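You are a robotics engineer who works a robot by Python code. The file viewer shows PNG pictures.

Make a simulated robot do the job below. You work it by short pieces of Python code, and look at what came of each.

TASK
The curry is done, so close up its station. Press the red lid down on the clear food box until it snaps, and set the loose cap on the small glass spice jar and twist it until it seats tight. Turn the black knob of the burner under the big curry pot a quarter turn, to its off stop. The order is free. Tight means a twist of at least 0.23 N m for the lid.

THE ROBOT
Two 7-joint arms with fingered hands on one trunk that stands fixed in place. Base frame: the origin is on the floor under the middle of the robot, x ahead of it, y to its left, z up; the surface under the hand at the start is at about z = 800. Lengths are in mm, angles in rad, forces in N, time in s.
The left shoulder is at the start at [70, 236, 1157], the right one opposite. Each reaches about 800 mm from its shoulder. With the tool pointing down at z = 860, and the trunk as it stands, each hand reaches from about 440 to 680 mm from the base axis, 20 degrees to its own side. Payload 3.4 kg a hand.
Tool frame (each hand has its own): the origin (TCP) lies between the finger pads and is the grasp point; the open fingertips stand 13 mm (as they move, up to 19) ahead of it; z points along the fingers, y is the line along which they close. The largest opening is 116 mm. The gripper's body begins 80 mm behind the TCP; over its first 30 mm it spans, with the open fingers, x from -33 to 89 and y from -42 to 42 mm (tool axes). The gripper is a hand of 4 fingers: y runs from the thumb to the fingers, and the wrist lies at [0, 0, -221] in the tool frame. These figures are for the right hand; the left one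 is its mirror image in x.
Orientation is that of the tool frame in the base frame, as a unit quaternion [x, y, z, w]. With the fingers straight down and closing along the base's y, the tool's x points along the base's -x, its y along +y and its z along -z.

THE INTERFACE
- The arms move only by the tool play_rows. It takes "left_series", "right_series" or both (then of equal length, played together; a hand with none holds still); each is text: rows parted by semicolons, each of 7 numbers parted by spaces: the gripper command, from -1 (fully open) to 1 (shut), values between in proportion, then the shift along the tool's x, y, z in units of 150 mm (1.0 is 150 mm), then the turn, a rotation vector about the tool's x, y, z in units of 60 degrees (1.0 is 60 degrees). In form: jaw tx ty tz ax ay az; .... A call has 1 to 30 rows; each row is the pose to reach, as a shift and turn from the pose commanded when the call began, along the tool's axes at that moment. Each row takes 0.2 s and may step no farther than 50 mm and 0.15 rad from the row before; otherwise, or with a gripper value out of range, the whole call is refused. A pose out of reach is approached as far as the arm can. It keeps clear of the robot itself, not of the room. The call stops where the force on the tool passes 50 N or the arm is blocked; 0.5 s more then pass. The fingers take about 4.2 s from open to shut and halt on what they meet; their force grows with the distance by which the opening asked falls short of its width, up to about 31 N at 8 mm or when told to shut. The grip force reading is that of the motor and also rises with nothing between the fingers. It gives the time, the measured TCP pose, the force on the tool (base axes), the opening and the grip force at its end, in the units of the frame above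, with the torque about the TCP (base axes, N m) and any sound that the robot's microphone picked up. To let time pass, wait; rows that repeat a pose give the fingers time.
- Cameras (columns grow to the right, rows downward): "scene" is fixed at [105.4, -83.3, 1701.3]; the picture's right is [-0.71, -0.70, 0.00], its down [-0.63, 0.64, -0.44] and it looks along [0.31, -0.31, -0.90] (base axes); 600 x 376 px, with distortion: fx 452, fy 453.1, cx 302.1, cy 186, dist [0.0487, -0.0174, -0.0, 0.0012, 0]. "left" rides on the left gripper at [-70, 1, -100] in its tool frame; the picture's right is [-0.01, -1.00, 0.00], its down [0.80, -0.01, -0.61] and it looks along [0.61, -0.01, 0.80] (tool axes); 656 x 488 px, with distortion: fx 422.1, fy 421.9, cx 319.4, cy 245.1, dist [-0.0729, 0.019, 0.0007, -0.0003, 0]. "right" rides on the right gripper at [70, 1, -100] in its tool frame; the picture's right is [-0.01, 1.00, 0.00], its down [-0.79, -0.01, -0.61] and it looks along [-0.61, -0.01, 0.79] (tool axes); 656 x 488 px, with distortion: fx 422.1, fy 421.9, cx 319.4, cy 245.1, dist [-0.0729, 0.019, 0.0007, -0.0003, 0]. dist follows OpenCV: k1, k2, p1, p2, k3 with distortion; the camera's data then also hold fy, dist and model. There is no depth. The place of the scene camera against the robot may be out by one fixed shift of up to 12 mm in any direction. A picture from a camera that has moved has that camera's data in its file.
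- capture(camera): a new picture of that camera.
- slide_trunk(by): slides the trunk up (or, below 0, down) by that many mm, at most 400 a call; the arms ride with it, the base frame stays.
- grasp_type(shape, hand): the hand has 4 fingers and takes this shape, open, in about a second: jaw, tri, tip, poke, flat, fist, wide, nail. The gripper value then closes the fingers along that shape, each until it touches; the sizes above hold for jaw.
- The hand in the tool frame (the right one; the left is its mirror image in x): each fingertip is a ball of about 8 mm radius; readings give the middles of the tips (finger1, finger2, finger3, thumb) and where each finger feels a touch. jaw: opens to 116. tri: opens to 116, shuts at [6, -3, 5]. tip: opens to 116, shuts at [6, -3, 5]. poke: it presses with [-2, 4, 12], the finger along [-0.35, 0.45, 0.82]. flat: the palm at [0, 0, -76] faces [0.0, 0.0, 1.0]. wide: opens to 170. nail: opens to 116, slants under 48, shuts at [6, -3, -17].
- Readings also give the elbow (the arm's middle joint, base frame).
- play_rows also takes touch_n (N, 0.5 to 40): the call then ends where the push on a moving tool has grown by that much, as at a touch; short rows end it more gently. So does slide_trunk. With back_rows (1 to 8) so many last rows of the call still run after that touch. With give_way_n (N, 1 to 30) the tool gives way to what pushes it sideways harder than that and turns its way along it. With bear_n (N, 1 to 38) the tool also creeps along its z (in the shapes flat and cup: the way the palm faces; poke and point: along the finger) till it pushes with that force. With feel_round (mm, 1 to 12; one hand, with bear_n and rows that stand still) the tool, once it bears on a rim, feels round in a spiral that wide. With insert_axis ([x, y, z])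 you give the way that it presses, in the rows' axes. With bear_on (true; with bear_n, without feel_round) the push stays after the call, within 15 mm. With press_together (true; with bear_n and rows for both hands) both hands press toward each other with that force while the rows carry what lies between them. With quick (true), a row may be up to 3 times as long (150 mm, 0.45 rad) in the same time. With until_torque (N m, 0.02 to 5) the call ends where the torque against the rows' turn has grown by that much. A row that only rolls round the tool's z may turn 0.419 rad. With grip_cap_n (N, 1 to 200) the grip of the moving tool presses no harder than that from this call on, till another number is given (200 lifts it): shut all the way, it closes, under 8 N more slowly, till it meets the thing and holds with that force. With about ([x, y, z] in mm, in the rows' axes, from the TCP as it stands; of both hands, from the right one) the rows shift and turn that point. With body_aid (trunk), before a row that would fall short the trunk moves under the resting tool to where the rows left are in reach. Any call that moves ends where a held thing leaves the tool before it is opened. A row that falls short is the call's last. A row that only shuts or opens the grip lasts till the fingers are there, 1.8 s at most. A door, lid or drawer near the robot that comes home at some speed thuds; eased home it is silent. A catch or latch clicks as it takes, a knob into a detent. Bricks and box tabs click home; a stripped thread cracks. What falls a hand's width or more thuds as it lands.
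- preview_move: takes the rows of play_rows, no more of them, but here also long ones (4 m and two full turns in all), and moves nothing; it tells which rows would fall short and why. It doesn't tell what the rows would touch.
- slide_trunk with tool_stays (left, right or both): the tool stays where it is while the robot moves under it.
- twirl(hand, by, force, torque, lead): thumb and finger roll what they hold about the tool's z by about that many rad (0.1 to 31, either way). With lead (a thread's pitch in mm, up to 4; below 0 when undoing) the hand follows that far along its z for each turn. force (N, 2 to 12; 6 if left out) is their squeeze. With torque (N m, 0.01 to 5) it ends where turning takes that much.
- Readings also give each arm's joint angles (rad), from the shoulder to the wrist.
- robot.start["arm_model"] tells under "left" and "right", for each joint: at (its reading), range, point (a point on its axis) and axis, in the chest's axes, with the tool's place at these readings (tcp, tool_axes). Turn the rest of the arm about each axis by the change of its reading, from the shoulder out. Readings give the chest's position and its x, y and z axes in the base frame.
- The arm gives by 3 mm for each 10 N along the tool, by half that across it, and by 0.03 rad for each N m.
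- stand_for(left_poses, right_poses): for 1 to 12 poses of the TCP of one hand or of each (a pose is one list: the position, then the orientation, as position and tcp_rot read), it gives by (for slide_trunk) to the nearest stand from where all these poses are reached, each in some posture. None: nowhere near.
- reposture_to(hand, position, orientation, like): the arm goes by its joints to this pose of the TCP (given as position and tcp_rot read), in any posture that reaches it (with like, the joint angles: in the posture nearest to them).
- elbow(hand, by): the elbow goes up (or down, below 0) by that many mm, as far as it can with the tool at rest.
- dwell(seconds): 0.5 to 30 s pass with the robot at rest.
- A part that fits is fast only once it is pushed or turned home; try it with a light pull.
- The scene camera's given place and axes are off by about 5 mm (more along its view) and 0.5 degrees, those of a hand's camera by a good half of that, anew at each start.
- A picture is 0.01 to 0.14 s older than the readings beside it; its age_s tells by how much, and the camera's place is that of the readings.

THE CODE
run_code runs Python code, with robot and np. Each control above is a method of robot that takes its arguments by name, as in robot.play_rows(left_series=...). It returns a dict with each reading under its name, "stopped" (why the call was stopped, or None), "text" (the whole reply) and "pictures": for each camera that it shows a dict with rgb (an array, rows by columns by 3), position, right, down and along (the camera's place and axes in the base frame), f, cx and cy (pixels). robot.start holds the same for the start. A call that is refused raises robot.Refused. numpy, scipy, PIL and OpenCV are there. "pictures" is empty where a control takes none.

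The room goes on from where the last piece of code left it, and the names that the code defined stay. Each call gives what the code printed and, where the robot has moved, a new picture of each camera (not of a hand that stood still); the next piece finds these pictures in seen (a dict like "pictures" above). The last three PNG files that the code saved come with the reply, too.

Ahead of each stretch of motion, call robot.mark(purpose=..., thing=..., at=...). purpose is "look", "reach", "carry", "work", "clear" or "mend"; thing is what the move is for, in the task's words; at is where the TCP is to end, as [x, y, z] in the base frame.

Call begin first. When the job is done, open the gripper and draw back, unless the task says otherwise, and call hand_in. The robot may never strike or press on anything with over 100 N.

Request:
begin()

```text
The code runs in /workdir/runs/start0.
time_s: 0.0
left_position: [342.3, -65.3, 1092.6]
left_tcp_rot: [-0.001, 1.0, 0.0, 0.0]
left_wrist_force: [0.1, 0.2, -0.2]
left_ft_torque: [-0.02, -0.03, -0.03]
left_opening: 116.2
left_finger_force: 0.0
left_shape: jaw
left_fingertips: [[-18.8, 65.7, 5.0], [19.5, 66.4, 4.2], [19.7, -65.6, 5.6], [-19.1, -66.4, 4.6]]
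left_joint angles: [1.737, 0.052, -1.234, 1.658, -1.367, 1.895, 0.096]
left_elbow: [338.6, 226.4, 1211.0]
right_position: [369.3, -428.9, 1111.1]
right_tcp_rot: [0.0, 1.0, 0.002, -0.001]
right_wrist_force: [-0.4, -0.5, 0.0]
right_ft_torque: [0.0, -0.02, 0.04]
right_opening: 116.0
right_finger_force: 0.0
right_shape: jaw
right_fingertips: [[18.8, 66.5, 4.9], [-19.0, 65.9, 5.5], [-18.4, -66.8, 5.2], [19.4, -66.1, 4.8]]
right_joint angles: [0.204, 2.286, -0.126, 1.845, -0.864, 1.501, 1.696]
right_elbow: [63.3, -444.1, 1334.4]
trunk travel left (down, up): [-663.0, 277.0]
chest position: [2.4, -2.5, 1156.4]
chest axes: [[1.0, 0.0004, -0.0021], [-0.0004, 1.0, 0.0017], [0.0021, -0.0017, 1.0]]
at 0 s; pictures: scene, right, left
```

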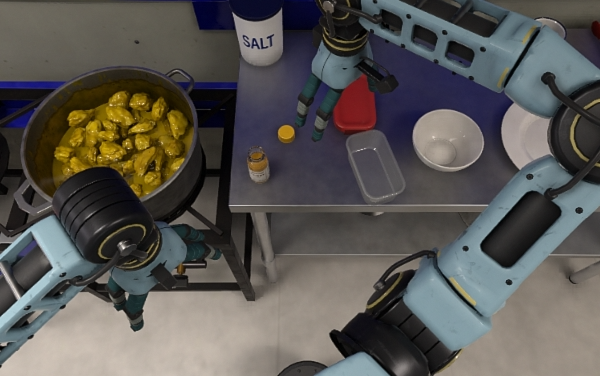

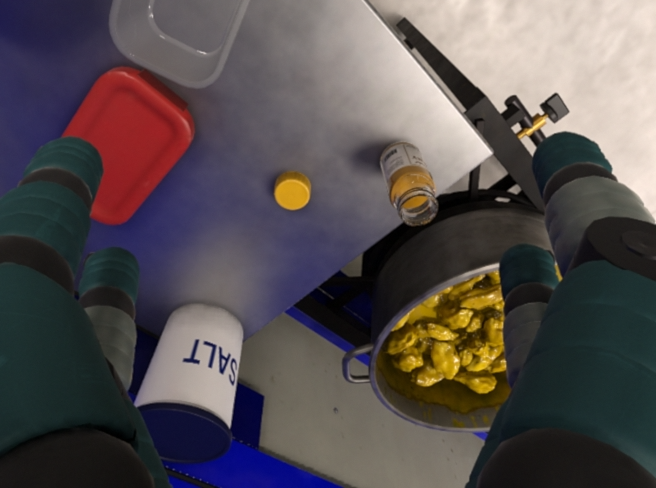

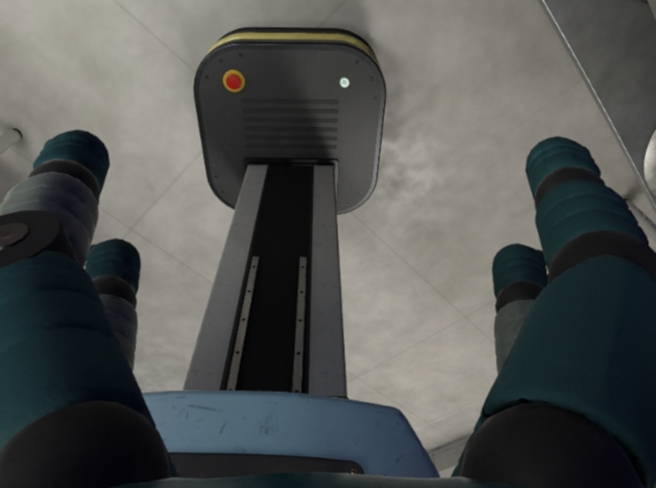

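```python
import cv2, json
from PIL import Image
S=robot.start
print(S.keys())
print(S['text'])
for k,p in S['pictures'].items():
    print(k,{a:b for a,b in p.items() if a!='rgb'})
print(json.dumps(S['arm_model'],default=lambda x:np.array(x).tolist()))
def up(im,box,s,name):
    x0,y0,x1,y1=box
    c=np.array(im)[y0:y1,x0:x1]
    c=cv2.resize(c,None,fx=s,fy=s,interpolation=cv2.INTER_CUBIC)
    Image.fromarray(c).save(name)
up(S['pictures']['scene']['rgb'],(0,0,600,376),2.5,'a.png')
up(S['pictures']['right']['rgb'],(0,0,656,488),2,'b.png')
up(S['pictures']['right']['rgb'],(350,30,656,260),4,'c.png')
```

```text
dict_keys(['stopped', 'text', 'time_s', 'left_position', 'left_tcp_rot', 'left_wrist_force', 'left_ft_torque', 'left_opening', 'left_finger_force', 'left_shape', 'left_fingertips', 'left_joint angles', 'left_elbow', 'right_position', 'right_tcp_rot', 'right_wrist_force', 'right_ft_torque', 'right_opening', 'right_finger_force', 'right_shape', 'right_fingertips', 'right_joint angles', 'right_elbow', 'trunk travel left (down, up)', 'chest position', 'chest axes', 'pictures', 'arm_model'])
time_s: 0.0
left_position: [342.3, -65.3, 1092.6]
left_tcp_rot: [-0.001, 1.0, 0.0, 0.0]
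left_wrist_force: [0.1, 0.2, -0.2]
left_ft_torque: [-0.02, -0.03, -0.03]
left_opening: 116.2
left_finger_force: 0.0
left_shape: jaw
left_fingertips: [[-18.8, 65.7, 5.0], [19.5, 66.4, 4.2], [19.7, -65.6, 5.6], [-19.1, -66.4, 4.6]]
left_joint angles: [1.737, 0.052, -1.234, 1.658, -1.367, 1.895, 0.096]
left_elbow: [338.6, 226.4, 1211.0]
right_position: [369.3, -428.9, 1111.1]
right_tcp_rot: [0.0, 1.0, 0.002, -0.001]
right_wrist_force: [-0.4, -0.5, 0.0]
right_ft_torque: [0.0, -0.02, 0.04]
right_opening: 116.0
right_finger_force: 0.0
right_shape: jaw
right_fingertips: [[18.8, 66.5, 4.9], [-19.0, 65.9, 5.5], [-18.4, -66.8, 5.2], [19.4, -66.1, 4.8]]
right_joint angles: [0.204, 2.286, -0.126, 1.845, -0.864, 1.501, 1.696]
right_elbow: [63.3, -444.1, 1334.4]
trunk travel left (down, up): [-663.0, 277.0]
chest position: [2.4, -2.5, 1156.4]
chest axes: [[1.0, 0.0004, -0.0021], [-0.0004, 1.0, 0.0017], [0.0021, -0.0017, 1.0]]
scene {'position': array([ 105.4,  -83.3, 1701.3]), 'right': array([-0.7096, -0.7046,  0.    ]), 'down': array([-0.6335,  0.638 , -0.4377]), 'along': array([ 0.3084, -0.3106, -0.8991]), 'f': 452.0, 'cx': 302.1, 'cy': 186.0, 'fy': 453.1, 'dist': array([ 0.0487, -0.0174, -0.    ,  0.0012,  0.    ]), 'model': 'radial', 'age_s': 0.028}
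right {'position': array([ 298.4, -428.9, 1208.9]), 'right': array([9.9e-03, 1.0e+00, 4.0e-04]), 'down': array([ 0.7956, -0.008 ,  0.6058]), 'along': array([ 0.6057, -0.0057, -0.7956]), 'f': 422.1, 'cx': 319.4, 'cy': 245.1, 'fy': 421.9, 'dist': array([-0.0729,  0.019 ,  0.0007, -0.0003,  0.    ]), 'model': 'radial', 'age_s': 0.049}
left {'position': array([ 412.5,  -64.6, 1191.5]), 'right': array([ 0.0097, -1.    , -0.001 ]), 'down': array([-0.7939, -0.0083,  0.6079]), 'along': array([-0.6079, -0.0051, -0.794 ]), 'f': 422.1, 'cx': 319.4, 'cy': 245.1, 'fy': 421.9, 'dist': array([-0.0729,  0.019 ,  0.0007, -0.0003,  0.    ]), 'model': 'radial', 'age_s': 0.023}
{"left": {"at": [1.73748, 0.05288, -1.2336, 1.65719, -1.36589, 1.8949, 0.09582], "range": [[-1.15192, 2.96706], [-0.40143, 2.56563], [-2.56563, 2.56563], [0.03491, 2.51327], [-2.86234, 2.86234], [-2.00713, 2.00713], [-3.00197, 3.00197]], "point": [[67.6, 171.1, -0.1], [67.6, 238.0, -0.2], [148.4, 242.4, 13.6], [336.6, 225.5, 55.3], [355.9, 133.2, 92.1], [337.0, -61.4, 158.2], [337.2, -61.6, 103.2]], "axis": [[0.0, -1.0, 0.0017], [-0.1679, 0.0016, 0.9858], [-0.9844, -0.0532, -0.1676], [0.1757, -0.3319, -0.9268], [0.0913, 0.9429, -0.3204], [0.9954, -0.0953, 0.0034], [-0.0032, 0.0023, 1.0]], "slides": [false, false, false, false, false, false, false], "tcp": [337.7, -61.9, -63.3], "tool_axes": [[-1.0, -0.0005, -0.0032], [-0.0004, 1.0, -0.0023], [0.0032, -0.0023, -1.0]]}, "right": {"at": [0.20508, 2.28603, -0.12497, 1.84569, -0.86464, 1.50116, 1.69716], "range": [[-1.15192, 2.96706], [-0.40143, 2.56563], [-2.56563, 2.56563], [0.03491, 2.51327], [-2.86234, 2.86234], [-2.00713, 2.00713], [-3.00197, 3.00197]], "point": [[67.6, -167.3, 0.5], [67.6, -234.2, 0.6], [56.5, -296.0, 53.4], [59.1, -442.7, 179.7], [159.2, -451.9, 191.9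], [363.5, -425.9, 178.1], [363.6, -426.0, 123.1]], "axis": [[0.0, -1.0, 0.0017], [-0.9786, -0.0003, -0.2056], [-0.1349, -0.7538, 0.6431], [-0.032, 0.652, 0.7575], [0.9898, 0.1261, -0.0667], [-0.1265, 0.992, -0.0025], [0.0031, -0.0021, -1.0]], "slides": [false, false, false, false, false, false, false], "tcp": [364.2, -426.3, -43.3], "tool_axes": [[-1.0, -0.0005, -0.0031], [-0.0004, 1.0, -0.0021], [0.0031, -0.0021, -1.0]]}}
at 0 s; pictures: a.png, b.png, c.png
```

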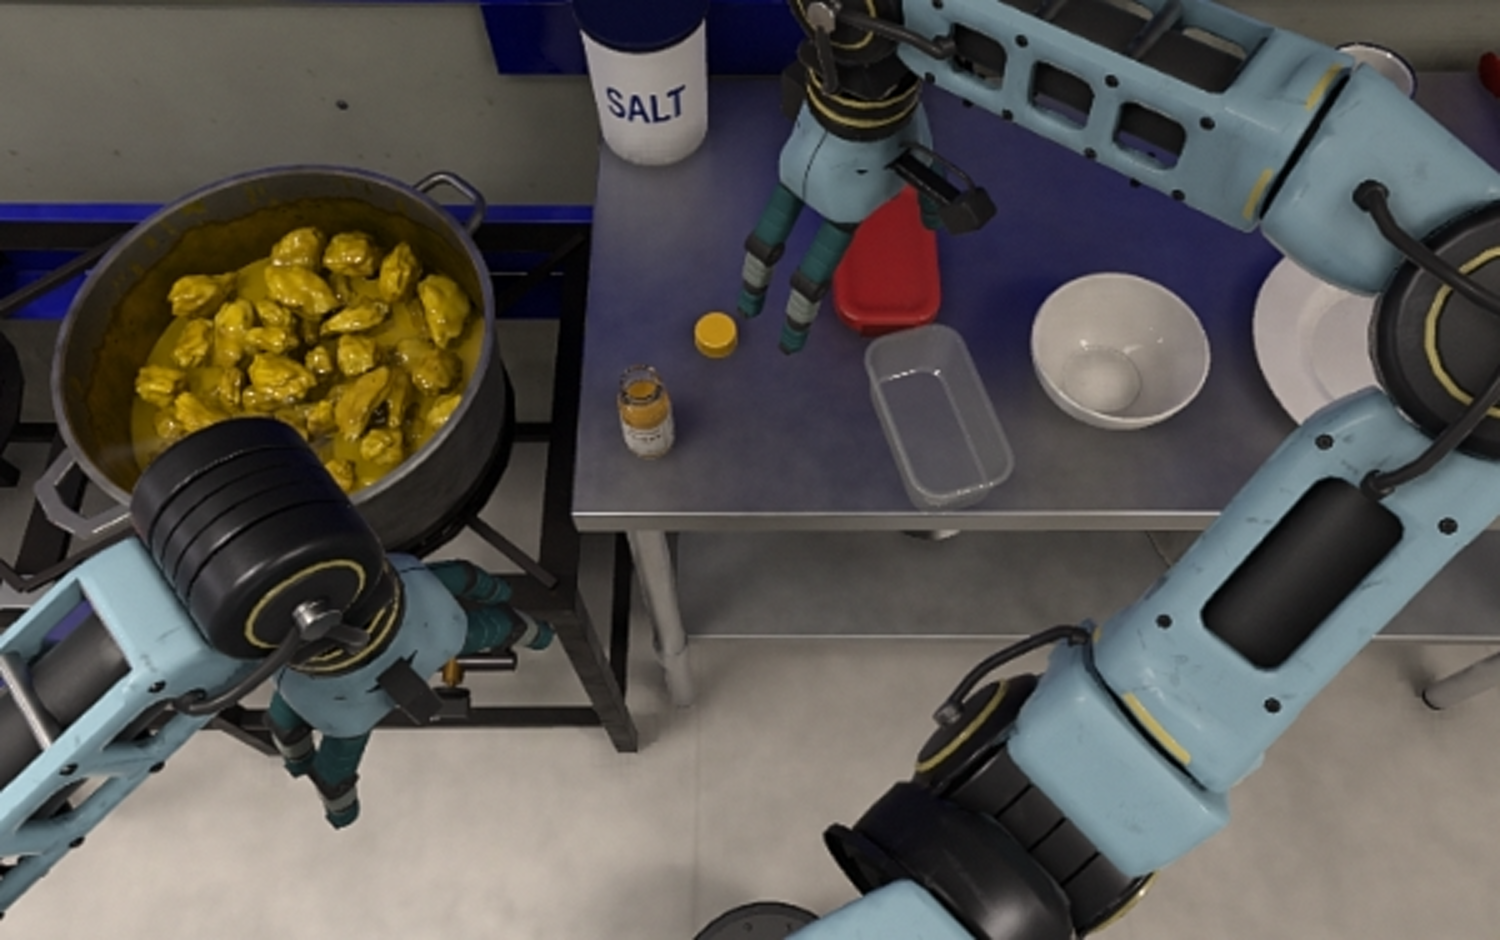

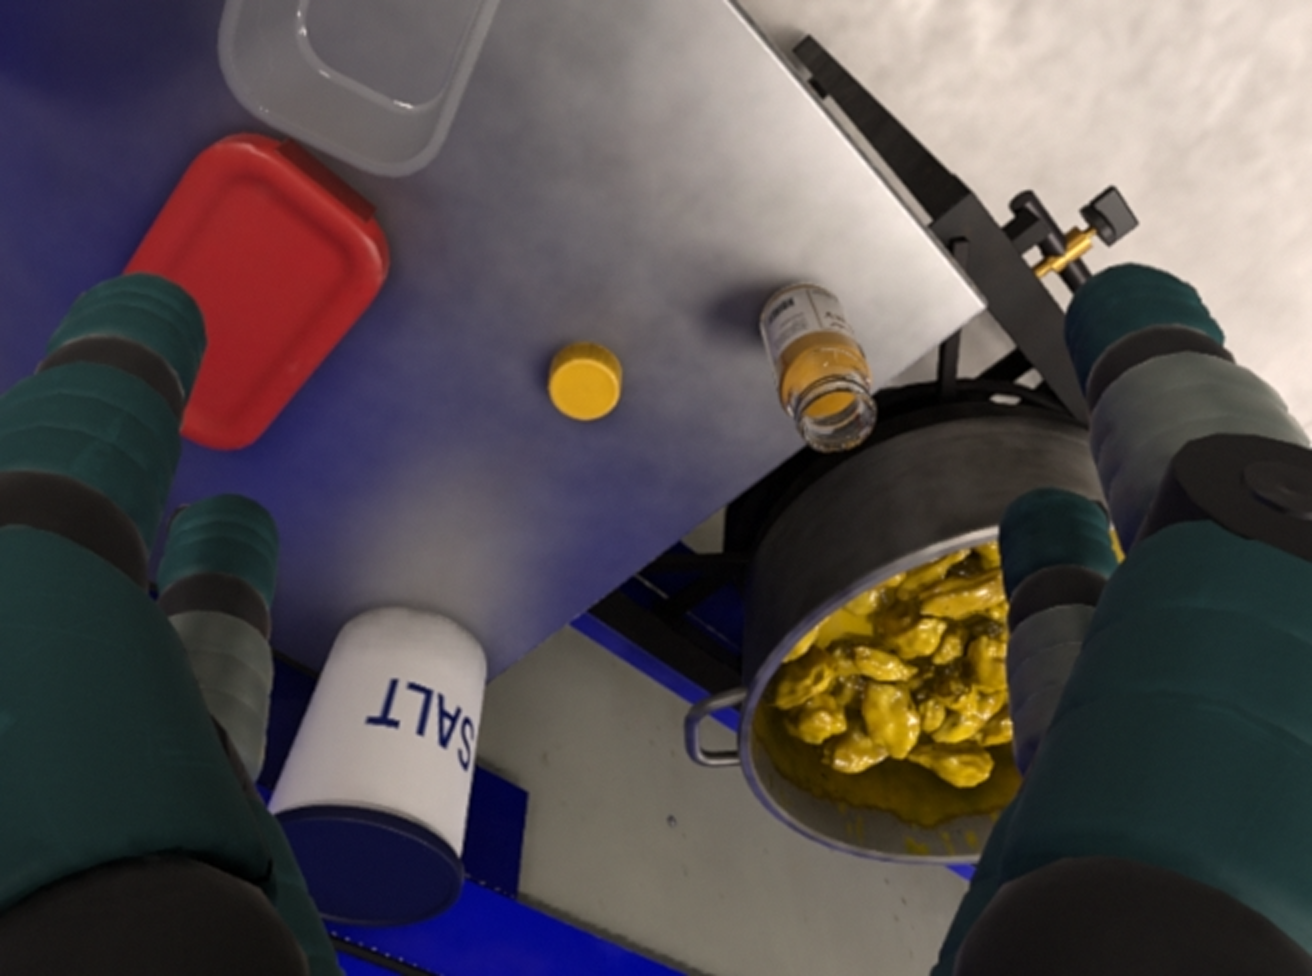

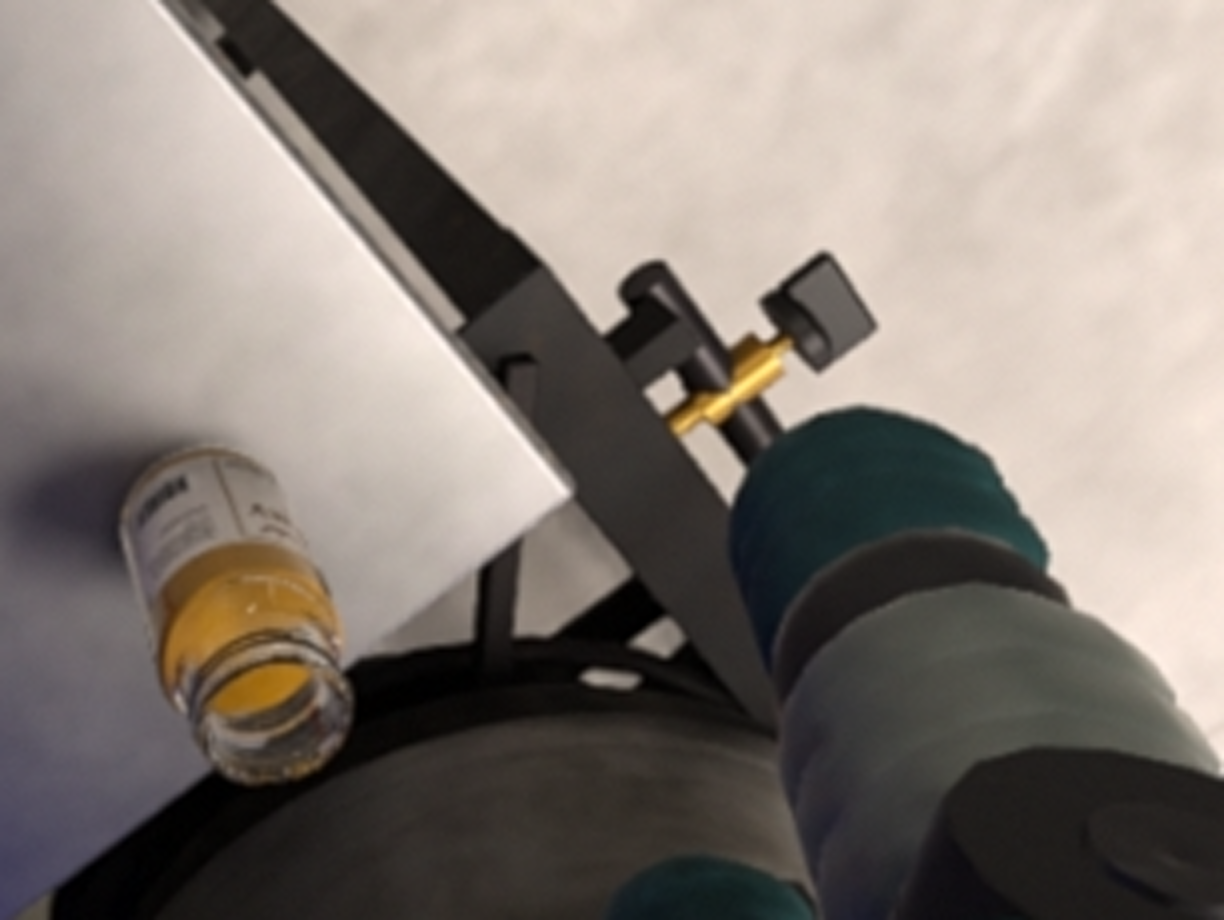

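```python
from scipy.spatial.transform import Rotation as Rot
from scipy.optimize import least_squares
np.set_printoptions(precision=3,suppress=True,linewidth=160)
def Km(p): return np.array([[p['f'],0,p['cx']],[0,p.get('fy',p['f']),p['cy']],[0,0,1.]])
def Rc(p): return np.array([p['right'],p['down'],p['along']]).T
def ray(p,uv):
    n=cv2.undistortPoints(np.array(uv,float).reshape(-1,1,2),Km(p),np.array(p['dist'])).reshape(-1,2)
    d=np.c_[n,np.ones(len(n))]@Rc(p).T
    d/=np.linalg.norm(d,axis=1)[:,None]
    return d if np.ndim(uv)>1 else d[0]
def proj(p,X):
    X=np.array(X,float); c=(X.reshape(-1,3)-p['position'])@Rc(p)
    uv,_=cv2.projectPoints(c,np.zeros(3),np.zeros(3),Km(p),np.array(p['dist']))
    uv=uv.reshape(-1,2); return uv if X.ndim>1 else uv[0]
def onz(p,uv,z):
    d=ray(p,uv); o=np.array(p['position'])
    return o+d*((z-o[2])/d[...,2])[...,None]
def tri(*a):
    A=np.zeros((3,3));b=np.zeros(3)
    for p,uv in a:
        d=ray(p,uv);M=np.eye(3)-np.outer(d,d);A+=M;b+=M@p['position']
    X=np.linalg.solve(A,b)
    return X,[float(np.linalg.norm(np.cross(X-p['position'],ray(p,uv)))) for p,uv in a]
def zoom(p,box,s,name,pts=None,lines=None,grid=10,gam=1):
    x0,y0,x1,y1=box
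    c=np.array(p['rgb'])[y0:y1,x0:x1]
    if gam!=1: c=(255*(c/255.)**gam).astype(np.uint8)
    c=cv2.resize(c,None,fx=s,fy=s,interpolation=cv2.INTER_CUBIC).copy()
    f=lambda uv:(np.array(uv)-[x0,y0]+.5)*s-.5
    if grid:
        for x in range(-(-x0//grid)*grid,x1,grid):
            u=int(round(f([x,0])[0]));cv2.line(c,(u,0),(u,8),(0,255,0),1);cv2.putText(c,str(x),(u-12,20),0,.4,(0,255,0),1)
        for y in range(-(-y0//grid)*grid,y1,grid):
            v=int(round(f([0,y])[1]));cv2.line(c,(0,v),(8,v),(0,255,0),1);cv2.putText(c,str(y),(10,v+4),0,.4,(0,255,0),1)
    for q in (pts if pts is not None else []):
        cv2.circle(c,tuple(int(round(x)) for x in f(q)),2,(0,255,255),-1)
    for L in (lines or []):
        cv2.polylines(c,[np.round(f(proj(p,L))*16).astype(np.int32)],False,(0,255,0),1,cv2.LINE_AA,4)
    Image.fromarray(c).save(name)
sc0=S['pictures']['scene'];r0=S['pictures']['right']
zoom(sc0,(230,110,320,200),10,'a.png')
zoom(sc0,(320,60,420,215),7,'b.png')
zoom(sc0,(140,230,240,310),10,'c.png',gam=.6)
```

```text
at 0 s; pictures: a.png, b.png, c.png
```

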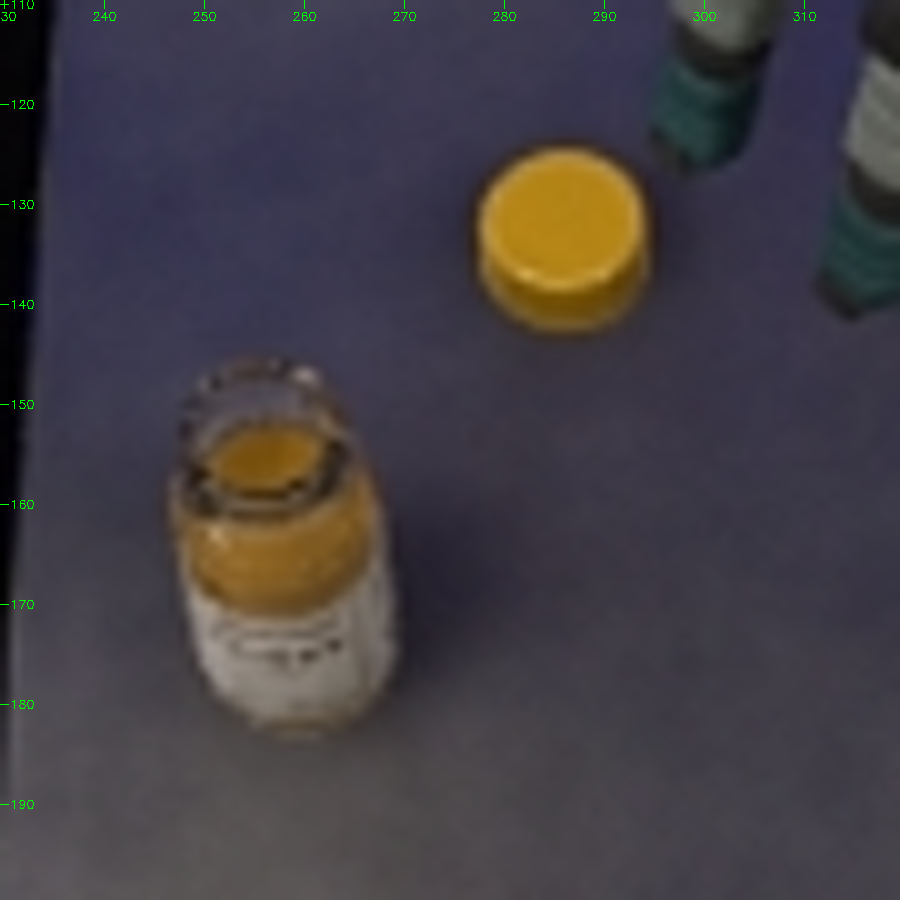

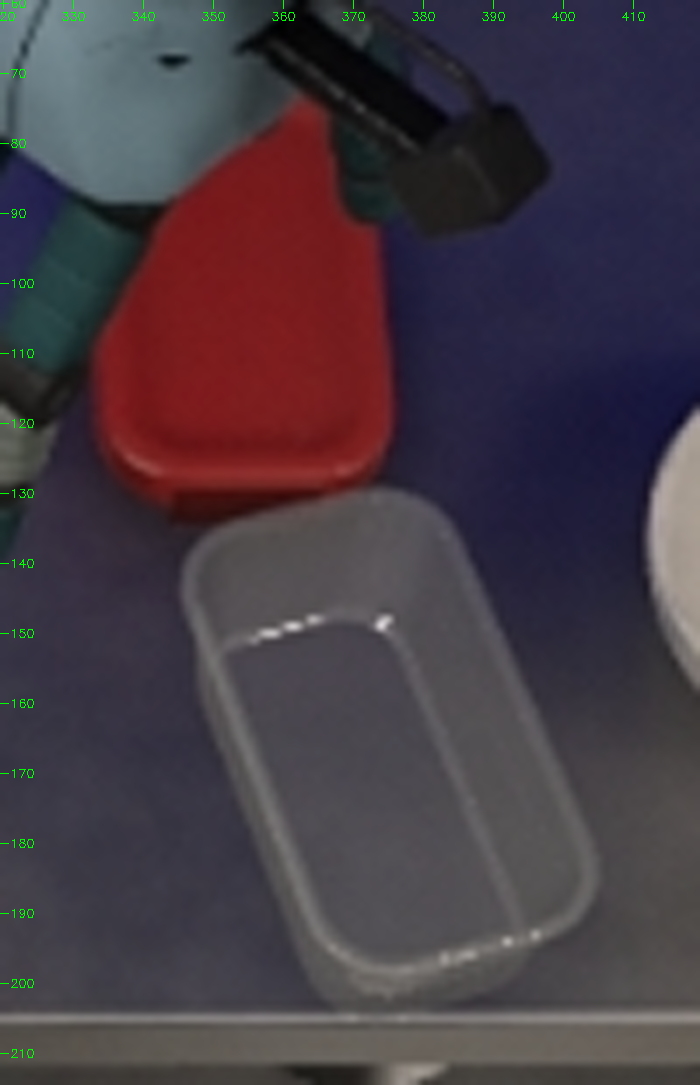

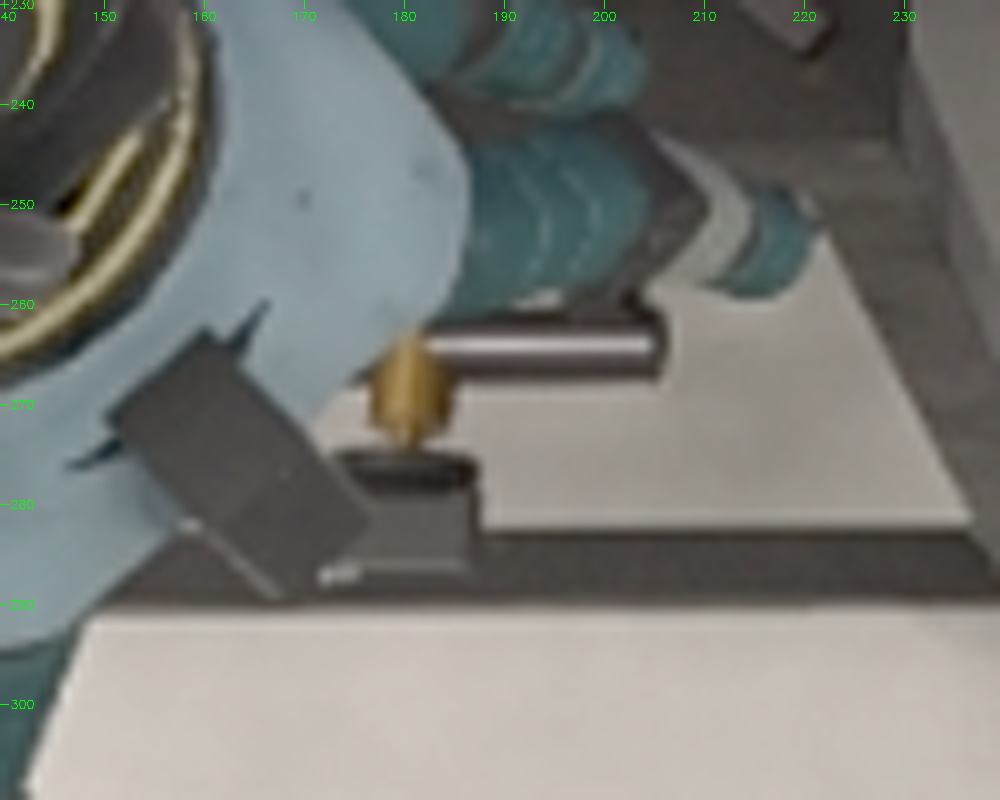

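```python
zoom(r0,(260,125,450,240),7,'a.png')
zoom(r0,(50,0,260,235),5,'b.png')
zoom(r0,(480,80,580,165),11,'c.png',gam=.6)
```

```text
at 0 s; pictures: a.png, b.png, c.png
```

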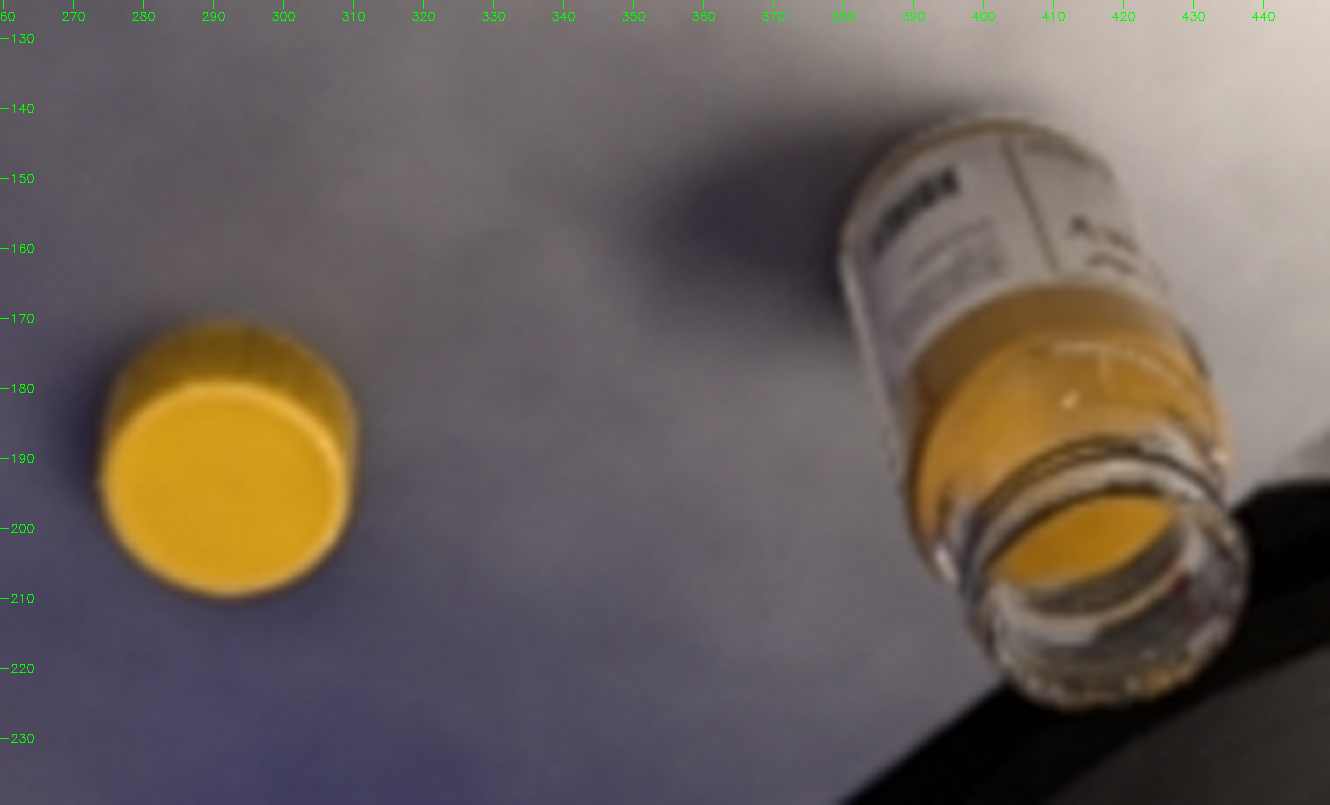

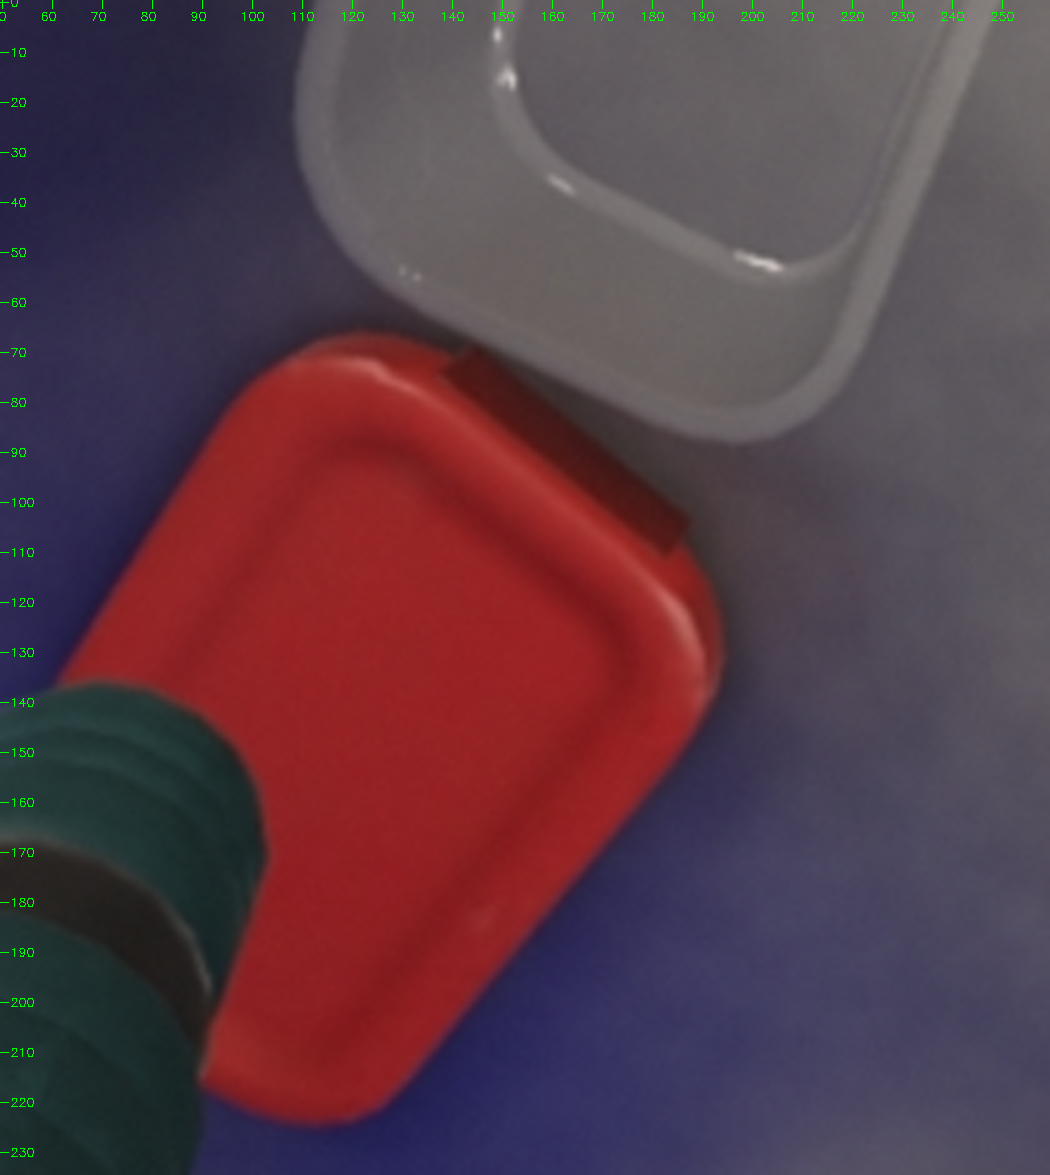

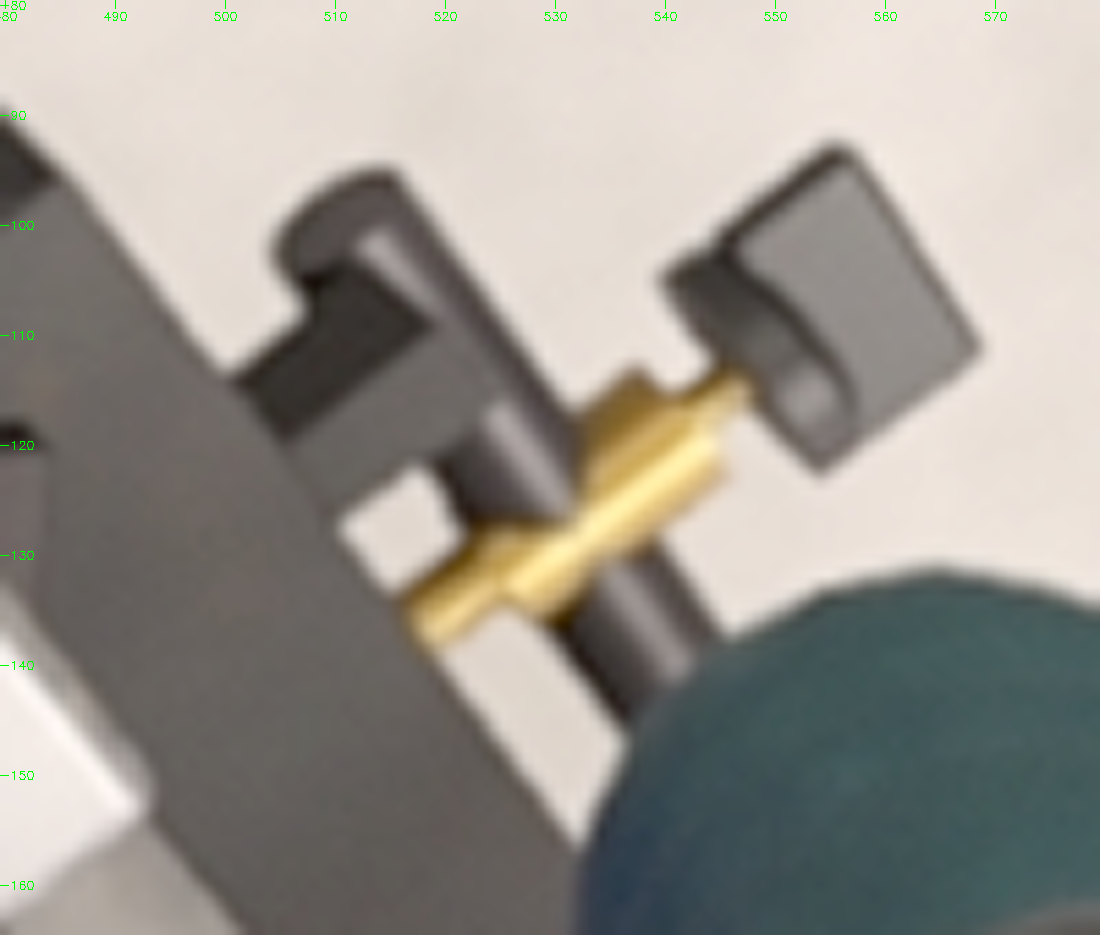

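```python
pairs={'captop':((285.8,131.7),(292,194.2)),'jartop':((255.8,152),(419,210.5)),
'tablecorner':((228.8,205),(493,153)),
'tabL_top':((344.5,129.8),(183,110.5)),'tabL_bot':((344.3,134),(188,103.5)),
'knob_outR':((186.5,286.3),(556.3,94)),'knob_outL':((171.5,286.8),(569,111.3)),
'pipeend':((206,264),(510,100)),'stem':((180.5,274),(545,115.5))}
for k,(a,b) in pairs.items(): print(k,*tri((sc0,a),(r0,b)))
for z in (800,):
    print('edge',onz(sc0,[(228.8,205),(480,204),(240,60)],z))
    print('edge r',onz(r0,[(493,153),(365,0),(245,340)],z))
print(proj(sc0,[[369.3-19,-428.9+66,1106],[369.3+19,-428.9+66,1106],[342.3-19,-65.3-66,1087.6],[342.3+19,-65.3-66,1087.6],[342.3-19,-65.3+66,1087.6]]))
```

```text
captop [ 532.523 -461.287  813.724] [2.3561909285084663, 2.3561909285083975]
jartop [ 496.619 -345.596  904.729] [2.634381919215258, 2.6343819192151416]
tablecorner [ 489.81  -248.699  805.101] [2.9881928648577416, 2.988192864857664]
tabL_top [ 436.572 -558.547  819.969] [2.9052711991398876, 2.905271199139827]
tabL_bot [ 433.636 -556.063  808.49 ] [2.778576355066804, 2.778576355066887]
knob_outR [496.369 -72.857 580.516] [2.4190066034863307, 2.419006603486212]
knob_outL [521.187 -46.16  583.571] [1.869485380090656, 1.8694853800908502]
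pipeend [ 505.662 -142.782  581.675] [2.025347167660529, 2.025347167660485]
stem [529.822 -81.611 582.737] [2.9679914157437337, 2.967991415743583]
edge [[ 495.268 -250.01   800.   ]
 [ 111.791 -634.536  800.   ]
 [ 778.582 -536.1    800.   ]]
edge r [[ 488.894 -246.821  800.   ]
 [ 345.228 -390.015  800.   ]
 [ 784.989 -543.566  800.   ]]
[[317.165 138.576]
 [299.725 123.958]
 [215.783 257.621]
 [198.414 239.392]
 [137.71  328.052]]
at 0 s; pictures: none, as the robot has not moved
```

```python
U=np.array([.7071,-.7071,0]);V=np.array([.7071,.7071,0]);Z=np.array([0,0,1.])
def rr(cx,cy,th,L,W,r,z,n=10):
    P=[]
    for k,(sx,sy) in enumerate([(1,1),(-1,1),(-1,-1),(1,-1)]):
        for a in np.linspace(0,np.pi/2,n)+k*np.pi/2:
            P.append([sx*(L/2-r)+r*np.cos(a),sy*(W/2-r)+r*np.sin(a)])
    P=np.array(P+[P[0]]);c,s=np.cos(th),np.sin(th)
    return np.c_[P@np.array([[c,s],[-s,c]])+[cx,cy],np.full(len(P),z)]
def sd_rr(P,cx,cy,th,L,W,r):
    c,s=np.cos(th),np.sin(th);q=np.abs((P[:,:2]-[cx,cy])@np.array([[c,-s],[s,c]]))-[L/2-r,W/2-r]
    return np.linalg.norm(np.maximum(q,0),axis=1)+np.minimum(q.max(1),0)-r
def circ(c,r,n=48):
    a=np.linspace(0,2*np.pi,n);return np.array(c)+np.c_[r*np.cos(a),r*np.sin(a),0*a]
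def zp(pts,box,s): return (np.array(pts,float)+.5)/s-.5+box[:2]
bs=zp([(181,585),(195,545),(230,522),(300,502),(370,487),(420,494),(455,530),(500,630),(550,745),(597,860),(592,905),(560,935),(480,958),(400,979),(350,970),(312,930),(260,795),(210,665)],(320,60),7)
br=zp([(314,0),(297,80),(296,160),(325,235),(390,297),(520,361),(650,421),(740,442),(810,420),(852,370),(920,195),(992,0)],(50,0),5)
def f(x): return np.r_[sd_rr(onz(sc0,bs,x[6])+[x[7],x[8],0],*x[:6]),sd_rr(onz(r0,br,x[6]),*x[:6]),(x[7]+4.5)*.5,(x[8]-2)*.5]
o=least_squares(f,[340,-510,-.55,145,90,20,855,0,0]);print('box',o.x,np.abs(o.fun).max());box0=o.x
lr=zp([(55,682),(130,560),(215,420),(260,375),(715,695),(680,755),(560,895),(450,1028),(390,1100),(320,1125),(250,1110),(205,1088)],(50,0),5)
lr2=zp([(330,352),(400,372),(500,440),(600,520),(680,590),(712,650)],(50,0),5)
for z in (812,818):
    o=least_squares(lambda x:sd_rr(onz(r0,np.r_[lr,lr2],z),*x),[480,-610,-.8,150,95,22]);print('lid',z,o.x,np.abs(o.fun).max())
ps=zp([(55,370),(100,265),(200,190),(330,165),(430,195),(495,300),(470,410),(400,480),(80,460)],(0,0),2.5)
pr=zp([(995,528),(900,560),(800,630),(740,730),(770,810),(860,850),(960,862)],(0,0),2)
o=least_squares(lambda x:np.linalg.norm(np.r_[onz(sc0,ps,x[2]),onz(r0,pr,x[2])][:,:2]-x[:2],axis=1)-x[3],[750,-200,900,180]);print('pot',o.x,np.abs(o.fun).max());pot=o.x
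for n,p in dict(pot=pot[:3],knob=[509,-60,582],corner=[490,-248,800],jar=[496,-346,900],cap=[532,-461,815]).items(): print(n,np.dot(p,U),np.dot(p,V))
AM=S['arm_model']
def fk(h,q,chest):
    m=AM[h];R=np.eye(3);t=np.zeros(3);pts=[]
    for i in range(7):
        p=np.array(m['point'][i]);a=np.array(m['axis'][i]);a=a/np.linalg.norm(a)
        pts.append(R@p+t)
        Ri=Rot.from_rotvec(a*(q[i]-m['at'][i])).as_matrix()
        t=t+R@(p-Ri@p);R=R@Ri
    C=np.array(S['chest axes']).T
    return chest+C@(R@np.array(m['tcp'])+t),C@R@np.array(m['tool_axes']).T,chest+np.array(pts)@C.T
for h in('left','right'): print(fk(h,S[h+'_joint angles'],np.array(S['chest position'])))
```

```text
box [ 317.186 -520.647   -0.508  161.918   89.226   23.759  861.625   -5.643   -0.578] 1.2889527615643248
lid 812 [  482.615  -643.786    -0.776   169.703   101.031 -2400.34 ] 5.61449136606052
lid 818 [ 479.663 -640.416   -0.795  172.575  100.757   27.761] 1.0697301248071476
pot [ 793.321 -173.596  838.755  190.325] 6.804951257823461
pot 683.7066769980833 438.20776038962214
knob 402.33989999999994 317.48789999999997
corner 521.8398 171.1182
jar 595.3782 106.06499999999998
cap 702.1502999999999 50.2041
(array([ 339.769,  -64.323, 1091.949]), array([[-1.   ,  0.   ,  0.002],
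       [ 0.   ,  1.   ,  0.   ],
       [-0.002,  0.   , -1.   ]]), array([[  69.931,  168.627, 1156.449],
       [  69.904,  235.527, 1156.463],
       [ 150.742,  239.864, 1170.062],
       [ 339.043,  222.795, 1211.235],
       [ 358.323,  130.386, 1247.77 ],
       [ 339.352,  -64.35 , 1313.451],
       [ 339.482,  -64.419, 1258.45 ]]))
(array([ 366.596, -428.778, 1111.165]), array([[-1.   , -0.001, -0.   ],
       [-0.001,  1.   ,  0.   ],
       [ 0.   ,  0.   , -1.   ]]), array([[  70.068, -169.774, 1156.474],
       [  70.095, -236.674, 1156.46 ],
       [  59.188, -298.57 , 1209.188],
       [  62.25 , -445.506, 1335.203],
       [ 162.385, -454.807, 1347.035],
       [ 366.656, -428.94 , 1332.567],
       [ 366.567, -428.9  , 1277.567]]))
at 0 s; pictures: none, as the robot has not moved
```

```python
from scipy.spatial.transform import Slerp, RotationSpline
from scipy.interpolate import CubicSpline, PchipInterpolator
ST={k:v for k,v in S.items() if k not in('pictures','arm_model')}
def upd(r,show=True,hand=None):
    ST.update({k:v for k,v in r.items() if k!='pictures'})
    if show:
        other={'left':'right_','right':'left_'}.get(hand,'#')
        print('\n'.join(l for l in r['text'].split('\n') if not l.startswith(other) and not l.startswith('chest axes')))
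    return r
def pose(h): return np.array(ST[h+'_position'],float),Rot.from_quat(ST[h+'_tcp_rot'])
def frame(z,y):
    z=np.array(z,float);z/=np.linalg.norm(z);y=np.array(y,float);y-=z*(y@z);y/=np.linalg.norm(y)
    return Rot.from_matrix(np.array([np.cross(y,z),y,z]).T)
def down(th): return frame([0,0,-1],[-np.sin(th),np.cos(th),0])
def g(op): return float(np.clip(1-2*op/116,-1,1))
G={'left':-1.,'right':-1.}
def fmt(rows): return '; '.join(' '.join('%.5f'%x for x in r) for r in rows)
def torows(h,P,Rs,Gs,base=None):
    p0,R0=base or pose(h)
    return [[gg,*(R0.inv().apply(p-p0)/150),*((R0.inv()*R).as_rotvec()/(np.pi/3))] for p,R,gg in zip(P,Rs,Gs)]
def path(h,wps,v=40,w=.13,n=None,base=None):
    p0,R0=base or pose(h)
    Ps=np.array([p0]+[np.array(x[0],float) for x in wps]);Rs=Rot.concatenate([R0]+[x[1] for x in wps]);Gs=[G[h]]+[x[2] for x in wps]
    d=[max(np.linalg.norm(Ps[i+1]-Ps[i])/v,(Rs[i].inv()*Rs[i+1]).magnitude()/w,.05) for i in range(len(wps))]
    s=np.r_[0,np.cumsum(d)]
    fp=PchipInterpolator(s,Ps);fr=Slerp(s,Rs)
    N=n or max(2,int(np.ceil(s[-1]+1.5)))
    while True:
        k=np.arange(N);wt=np.minimum(1,np.minimum(k+1,N-k)/2.6);t=np.minimum(np.cumsum(wt)/wt.sum()*s[-1],s[-1])
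        P=fp(t);R=fr(t);Ra=fr(np.r_[0,t])
        if n or (np.linalg.norm(np.diff(np.r_[[p0],P],axis=0),axis=1).max()<49 and (Ra[:-1].inv()*Ra[1:]).magnitude().max()<.148):break
        N+=1
    return torows(h,P,R,np.interp(t,s,Gs),(p0,R0))
def play(show=True,**k):
    a={};hs=[]
    for h in('left','right'):
        if h in k: rows=k.pop(h);a[h+'_series']=fmt(rows);hs.append((h,rows[-1][0]))
    r=robot.play_rows(**a,**k)
    for h,gg in hs:G[h]=gg
    return upd(r,show,hs[0][0] if len(hs)==1 else None)
def prev(**k):
    print({h:len(r) for h,r in k.items()},robot.preview_move(**{h+'_series':fmt(r) for h,r in k.items()})['text'])
def uvz(u,v,z): return u*U+v*V+z*Z
def pl(p,R): return [*map(float,p),*map(float,R.as_quat())]
Rk0=frame(U,-Z);Rk1=frame(U,V)
print(robot.stand_for(left_poses=[pl(uvz(412,317,582),Rk0),pl(uvz(412,317,582),Rk1),pl(uvz(310,317,582),Rk0),pl(uvz(595,106,845),Rk1)])['text'])
print(robot.stand_for(right_poses=[pl([480,-640,815],down(-.79))])['text'])
print(robot.stand_for(right_poses=[pl([465,-625,815],down(-.79))])['text'])
print(robot.stand_for(left_poses=[pl(uvz(412,317,582),Rk0),pl(uvz(595,106,845),Rk1)],right_poses=[pl([465,-625,815],down(-.79)),pl([317,-520,865],down(-.5))])['text'])
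```

```text
by: -400.0
by: None
by: None
by: None
at 0 s; pictures: scene
```

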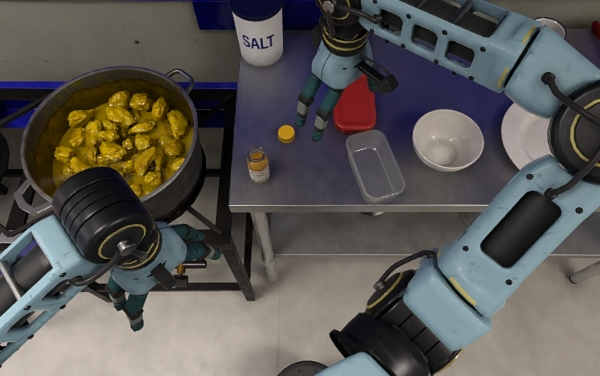

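```python
def ik(h,p,R,q0,dz=0,wq=2.):
    ch=np.array(S['chest position'])+[0,0,dz];rg=np.array(AM[h]['range'])
    def f(q):
        t,M,_=fk(h,q,ch)
        return np.r_[t-p,300*(Rot.from_matrix(M)*R.inv()).as_rotvec(),wq*(q-q0)]
    q0=np.clip(q0,rg[:,0]+.031,rg[:,1]-.031)
    o=least_squares(f,q0,bounds=(rg[:,0]+.03,rg[:,1]-.03),max_nfev=60)
    return o.x,np.linalg.norm(o.fun[:6]),fk(h,o.x,ch)[2]
for n,p,R in [('k0',uvz(412,317,582),Rk0),('k1',uvz(412,317,582),Rk1),('pre',uvz(310,317,582),Rk0),('jar',uvz(595,106,845),Rk1)]:
    print(n,robot.stand_for(left_poses=[pl(p,R)])['text'])
for u in (790,780,770,760,750,740):
    out=[]
    for t in (0,5,10,15,20):
        R=down(-.79)*Rot.from_euler('y',-t,degrees=True)
        out.append(robot.stand_for(right_poses=[pl(uvz(u,-114,817),R)])['text'])
    print(u,out,R.apply(Z))
for n,p,R in [('cap',[532,-461,817],down(-.5)),('jar',[496,-346,905],down(0)),('box',[317,-520,865],down(-.5))]:
    print(n,robot.stand_for(right_poses=[pl(p,R)])['text'])
for q4 in (0.035,.1,.2,.3,.4,.5,.7):
    q=np.array(S['right_joint angles']);q[3]=q4;P=fk('right',q,np.array(S['chest position']))[2];print(q4,np.linalg.norm(P[5]-P[1]))
```

```text
k0 by: -300.0
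k1 by: -300.0
pre by: -200.0
jar by: -200.0
790 ['by: None', 'by: None', 'by: -100.0', 'by: -100.0', 'by: -100.0'] [ 0.241 -0.243 -0.94 ]
780 ['by: None', 'by: -100.0', 'by: -100.0', 'by: -100.0', 'by: -100.0'] [ 0.241 -0.243 -0.94 ]
770 ['by: None', 'by: -100.0', 'by: -100.0', 'by: -100.0', 'by: -100.0'] [ 0.241 -0.243 -0.94 ]
760 ['by: -100.0', 'by: -100.0', 'by: -100.0', 'by: -100.0', 'by: -100.0'] [ 0.241 -0.243 -0.94 ]
750 ['by: -100.0', 'by: -100.0', 'by: -100.0', 'by: -100.0', 'by: -100.0'] [ 0.241 -0.243 -0.94 ]
740 ['by: -100.0', 'by: -100.0', 'by: -100.0', 'by: -100.0', 'by: 0.0'] [ 0.241 -0.243 -0.94 ]
cap by: -100.0
jar by: 0.0
box by: 0.0
0.035 577.9247207058082
0.1 579.1573510630711
0.2 579.8622260531157
0.3 579.1215952102963
0.4 576.9373234270925
0.5 573.3149133253455
0.7 561.7957941379395
at 0 s; pictures: scene
```

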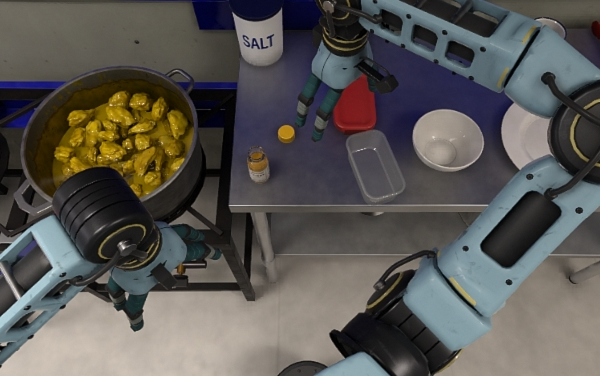

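```python
qL=np.array(S['left_joint angles']);qR=np.array(S['right_joint angles'])
for dz in (-200,-250,-300):
    for n,p,R in [('pre',uvz(310,317,582),Rk0),('k0',uvz(412,317,582),Rk0),('k1',uvz(412,317,582),Rk1)]:
        q,e,P=ik('left',p,R,np.array([.4,0,-.6,1.2,0,0,0]),dz,1);print(dz,n,q,round(e,1),P[3],P[5])
def side(th,t=0):
    th,t=np.radians([th,t]);return frame([np.cos(th)*np.cos(t),np.sin(th)*np.cos(t),-np.sin(t)],[-np.sin(th),np.cos(th),0])
for dz in (-100,-200,-300):
    for th in (-45,-55,-65,-75):
        q,e,P=ik('left',np.array([496,-346,845.]),side(th),np.array([1.2,0,-1.2,1.2,0,0,0]),dz,1);print(dz,th,q,round(e,1),P[3],P[5])
```

```text
-200 pre [-0.273  0.168 -0.38   1.626 -0.958  0.463 -2.184] 0.0 [ 22.542 270.773 687.903] [286.73  161.575 582.163]
-200 k0 [ 0.666  0.384 -1.584  1.296 -1.722 -0.611 -0.547] 0.0 [232.866 311.559 748.456] [358.825  89.423 582.05 ]
-200 k1 [ 0.309  0.293 -1.03   1.296  0.64   0.335  1.381] 0.0 [165.79  290.906 704.776] [358.813  89.415 582.104]
-250 pre [ 0.355  0.766 -1.293  1.834 -1.757 -0.476 -0.75 ] 0.0 [152.435 405.245 706.49 ] [286.7   161.541 582.062]
-250 k0 [ 0.571  0.466 -1.365  1.519 -1.625 -0.432 -0.78 ] 0.0 [213.746 333.231 693.464] [358.821  89.418 582.066]
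-250 k1 [ 0.259  0.336 -0.936  1.52   0.81   0.164  1.177] 0.0 [154.483 303.881 653.912] [358.823  89.422 582.093]
-300 pre [ 0.182  0.775 -1.025  2.015 -1.539 -0.29  -1.041] 0.0 [122.924 409.416 650.168] [286.7   161.54  582.082]
-300 k0 [ 0.441  0.478 -1.124  1.7   -1.298 -0.257 -1.231] 0.0 [189.866 338.266 631.385] [358.824  89.421 582.089]
-300 k1 [ 0.137  0.263 -0.729  1.701  1.004 -0.073  0.856] 0.0 [127.881 288.053 592.856] [358.836  89.433 582.073]
-100 -45 [ 0.909 -0.371 -1.569  0.973  2.298  0.607  0.236] 9.2 [262.721 109.622 906.223] [ 338.855 -179.632  847.541]
-100 -55 [ 0.757 -0.371 -1.283  0.922  1.985  0.246  0.216] 0.0 [244.027 110.71  884.108] [ 368.961 -164.549  844.972]
-100 -65 [ 0.86  -0.329 -1.334  0.866  0.967  0.111  1.368] 0.0 [263.583 120.821 898.557] [ 402.324 -145.263  845.112]
-100 -75 [ 0.886 -0.371 -1.221  0.702  2.719 -0.323 -0.455] 0.4 [265.904 111.236 909.02 ] [ 438.43  -131.794  845.159]
-200 -45 [ 1.01  -0.371 -1.404  1.158 -0.498 -0.67   2.972] 0.9 [279.548 109.994 830.394] [ 339.313 -188.516  845.259]
-200 -55 [ 0.788 -0.371 -1.114  1.179 -0.256 -0.366  2.364] 0.1 [252.937 112.355 792.353] [ 368.875 -164.548  845.126]
-200 -65 [ 0.765 -0.371 -0.981  1.135  0.635 -0.27   1.404] 0.0 [252.041 114.13  790.048] [ 402.365 -145.25   845.089]
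-200 -75 [ 0.838 -0.371 -0.923  1.014  1.448 -0.375  0.631] 0.0 [264.807 115.028 804.484] [ 438.643 -132.039  845.06 ]
-300 -45 [ 1.308 -0.371 -1.377  1.24  -0.143 -0.788  2.878] 0.1 [307.568 110.132 798.215] [ 339.294 -189.365  845.087]
-300 -55 [ 1.052 -0.371 -1.108  1.265  0.012 -0.559  2.331] 0.0 [289.471 112.441 745.814] [ 368.879 -164.576  845.108]
-300 -65 [ 0.996 -0.371 -0.974  1.223  0.517 -0.445  1.736] 0.0 [285.349 114.246 736.137] [ 402.345 -145.26   845.101]
-300 -75 [ 1.034 -0.371 -0.901  1.111  1.158 -0.458  1.112] 0.0 [291.02  115.395 745.649] [ 438.644 -132.048  845.078]
at 0 s; pictures: none, as the robot has not moved
```

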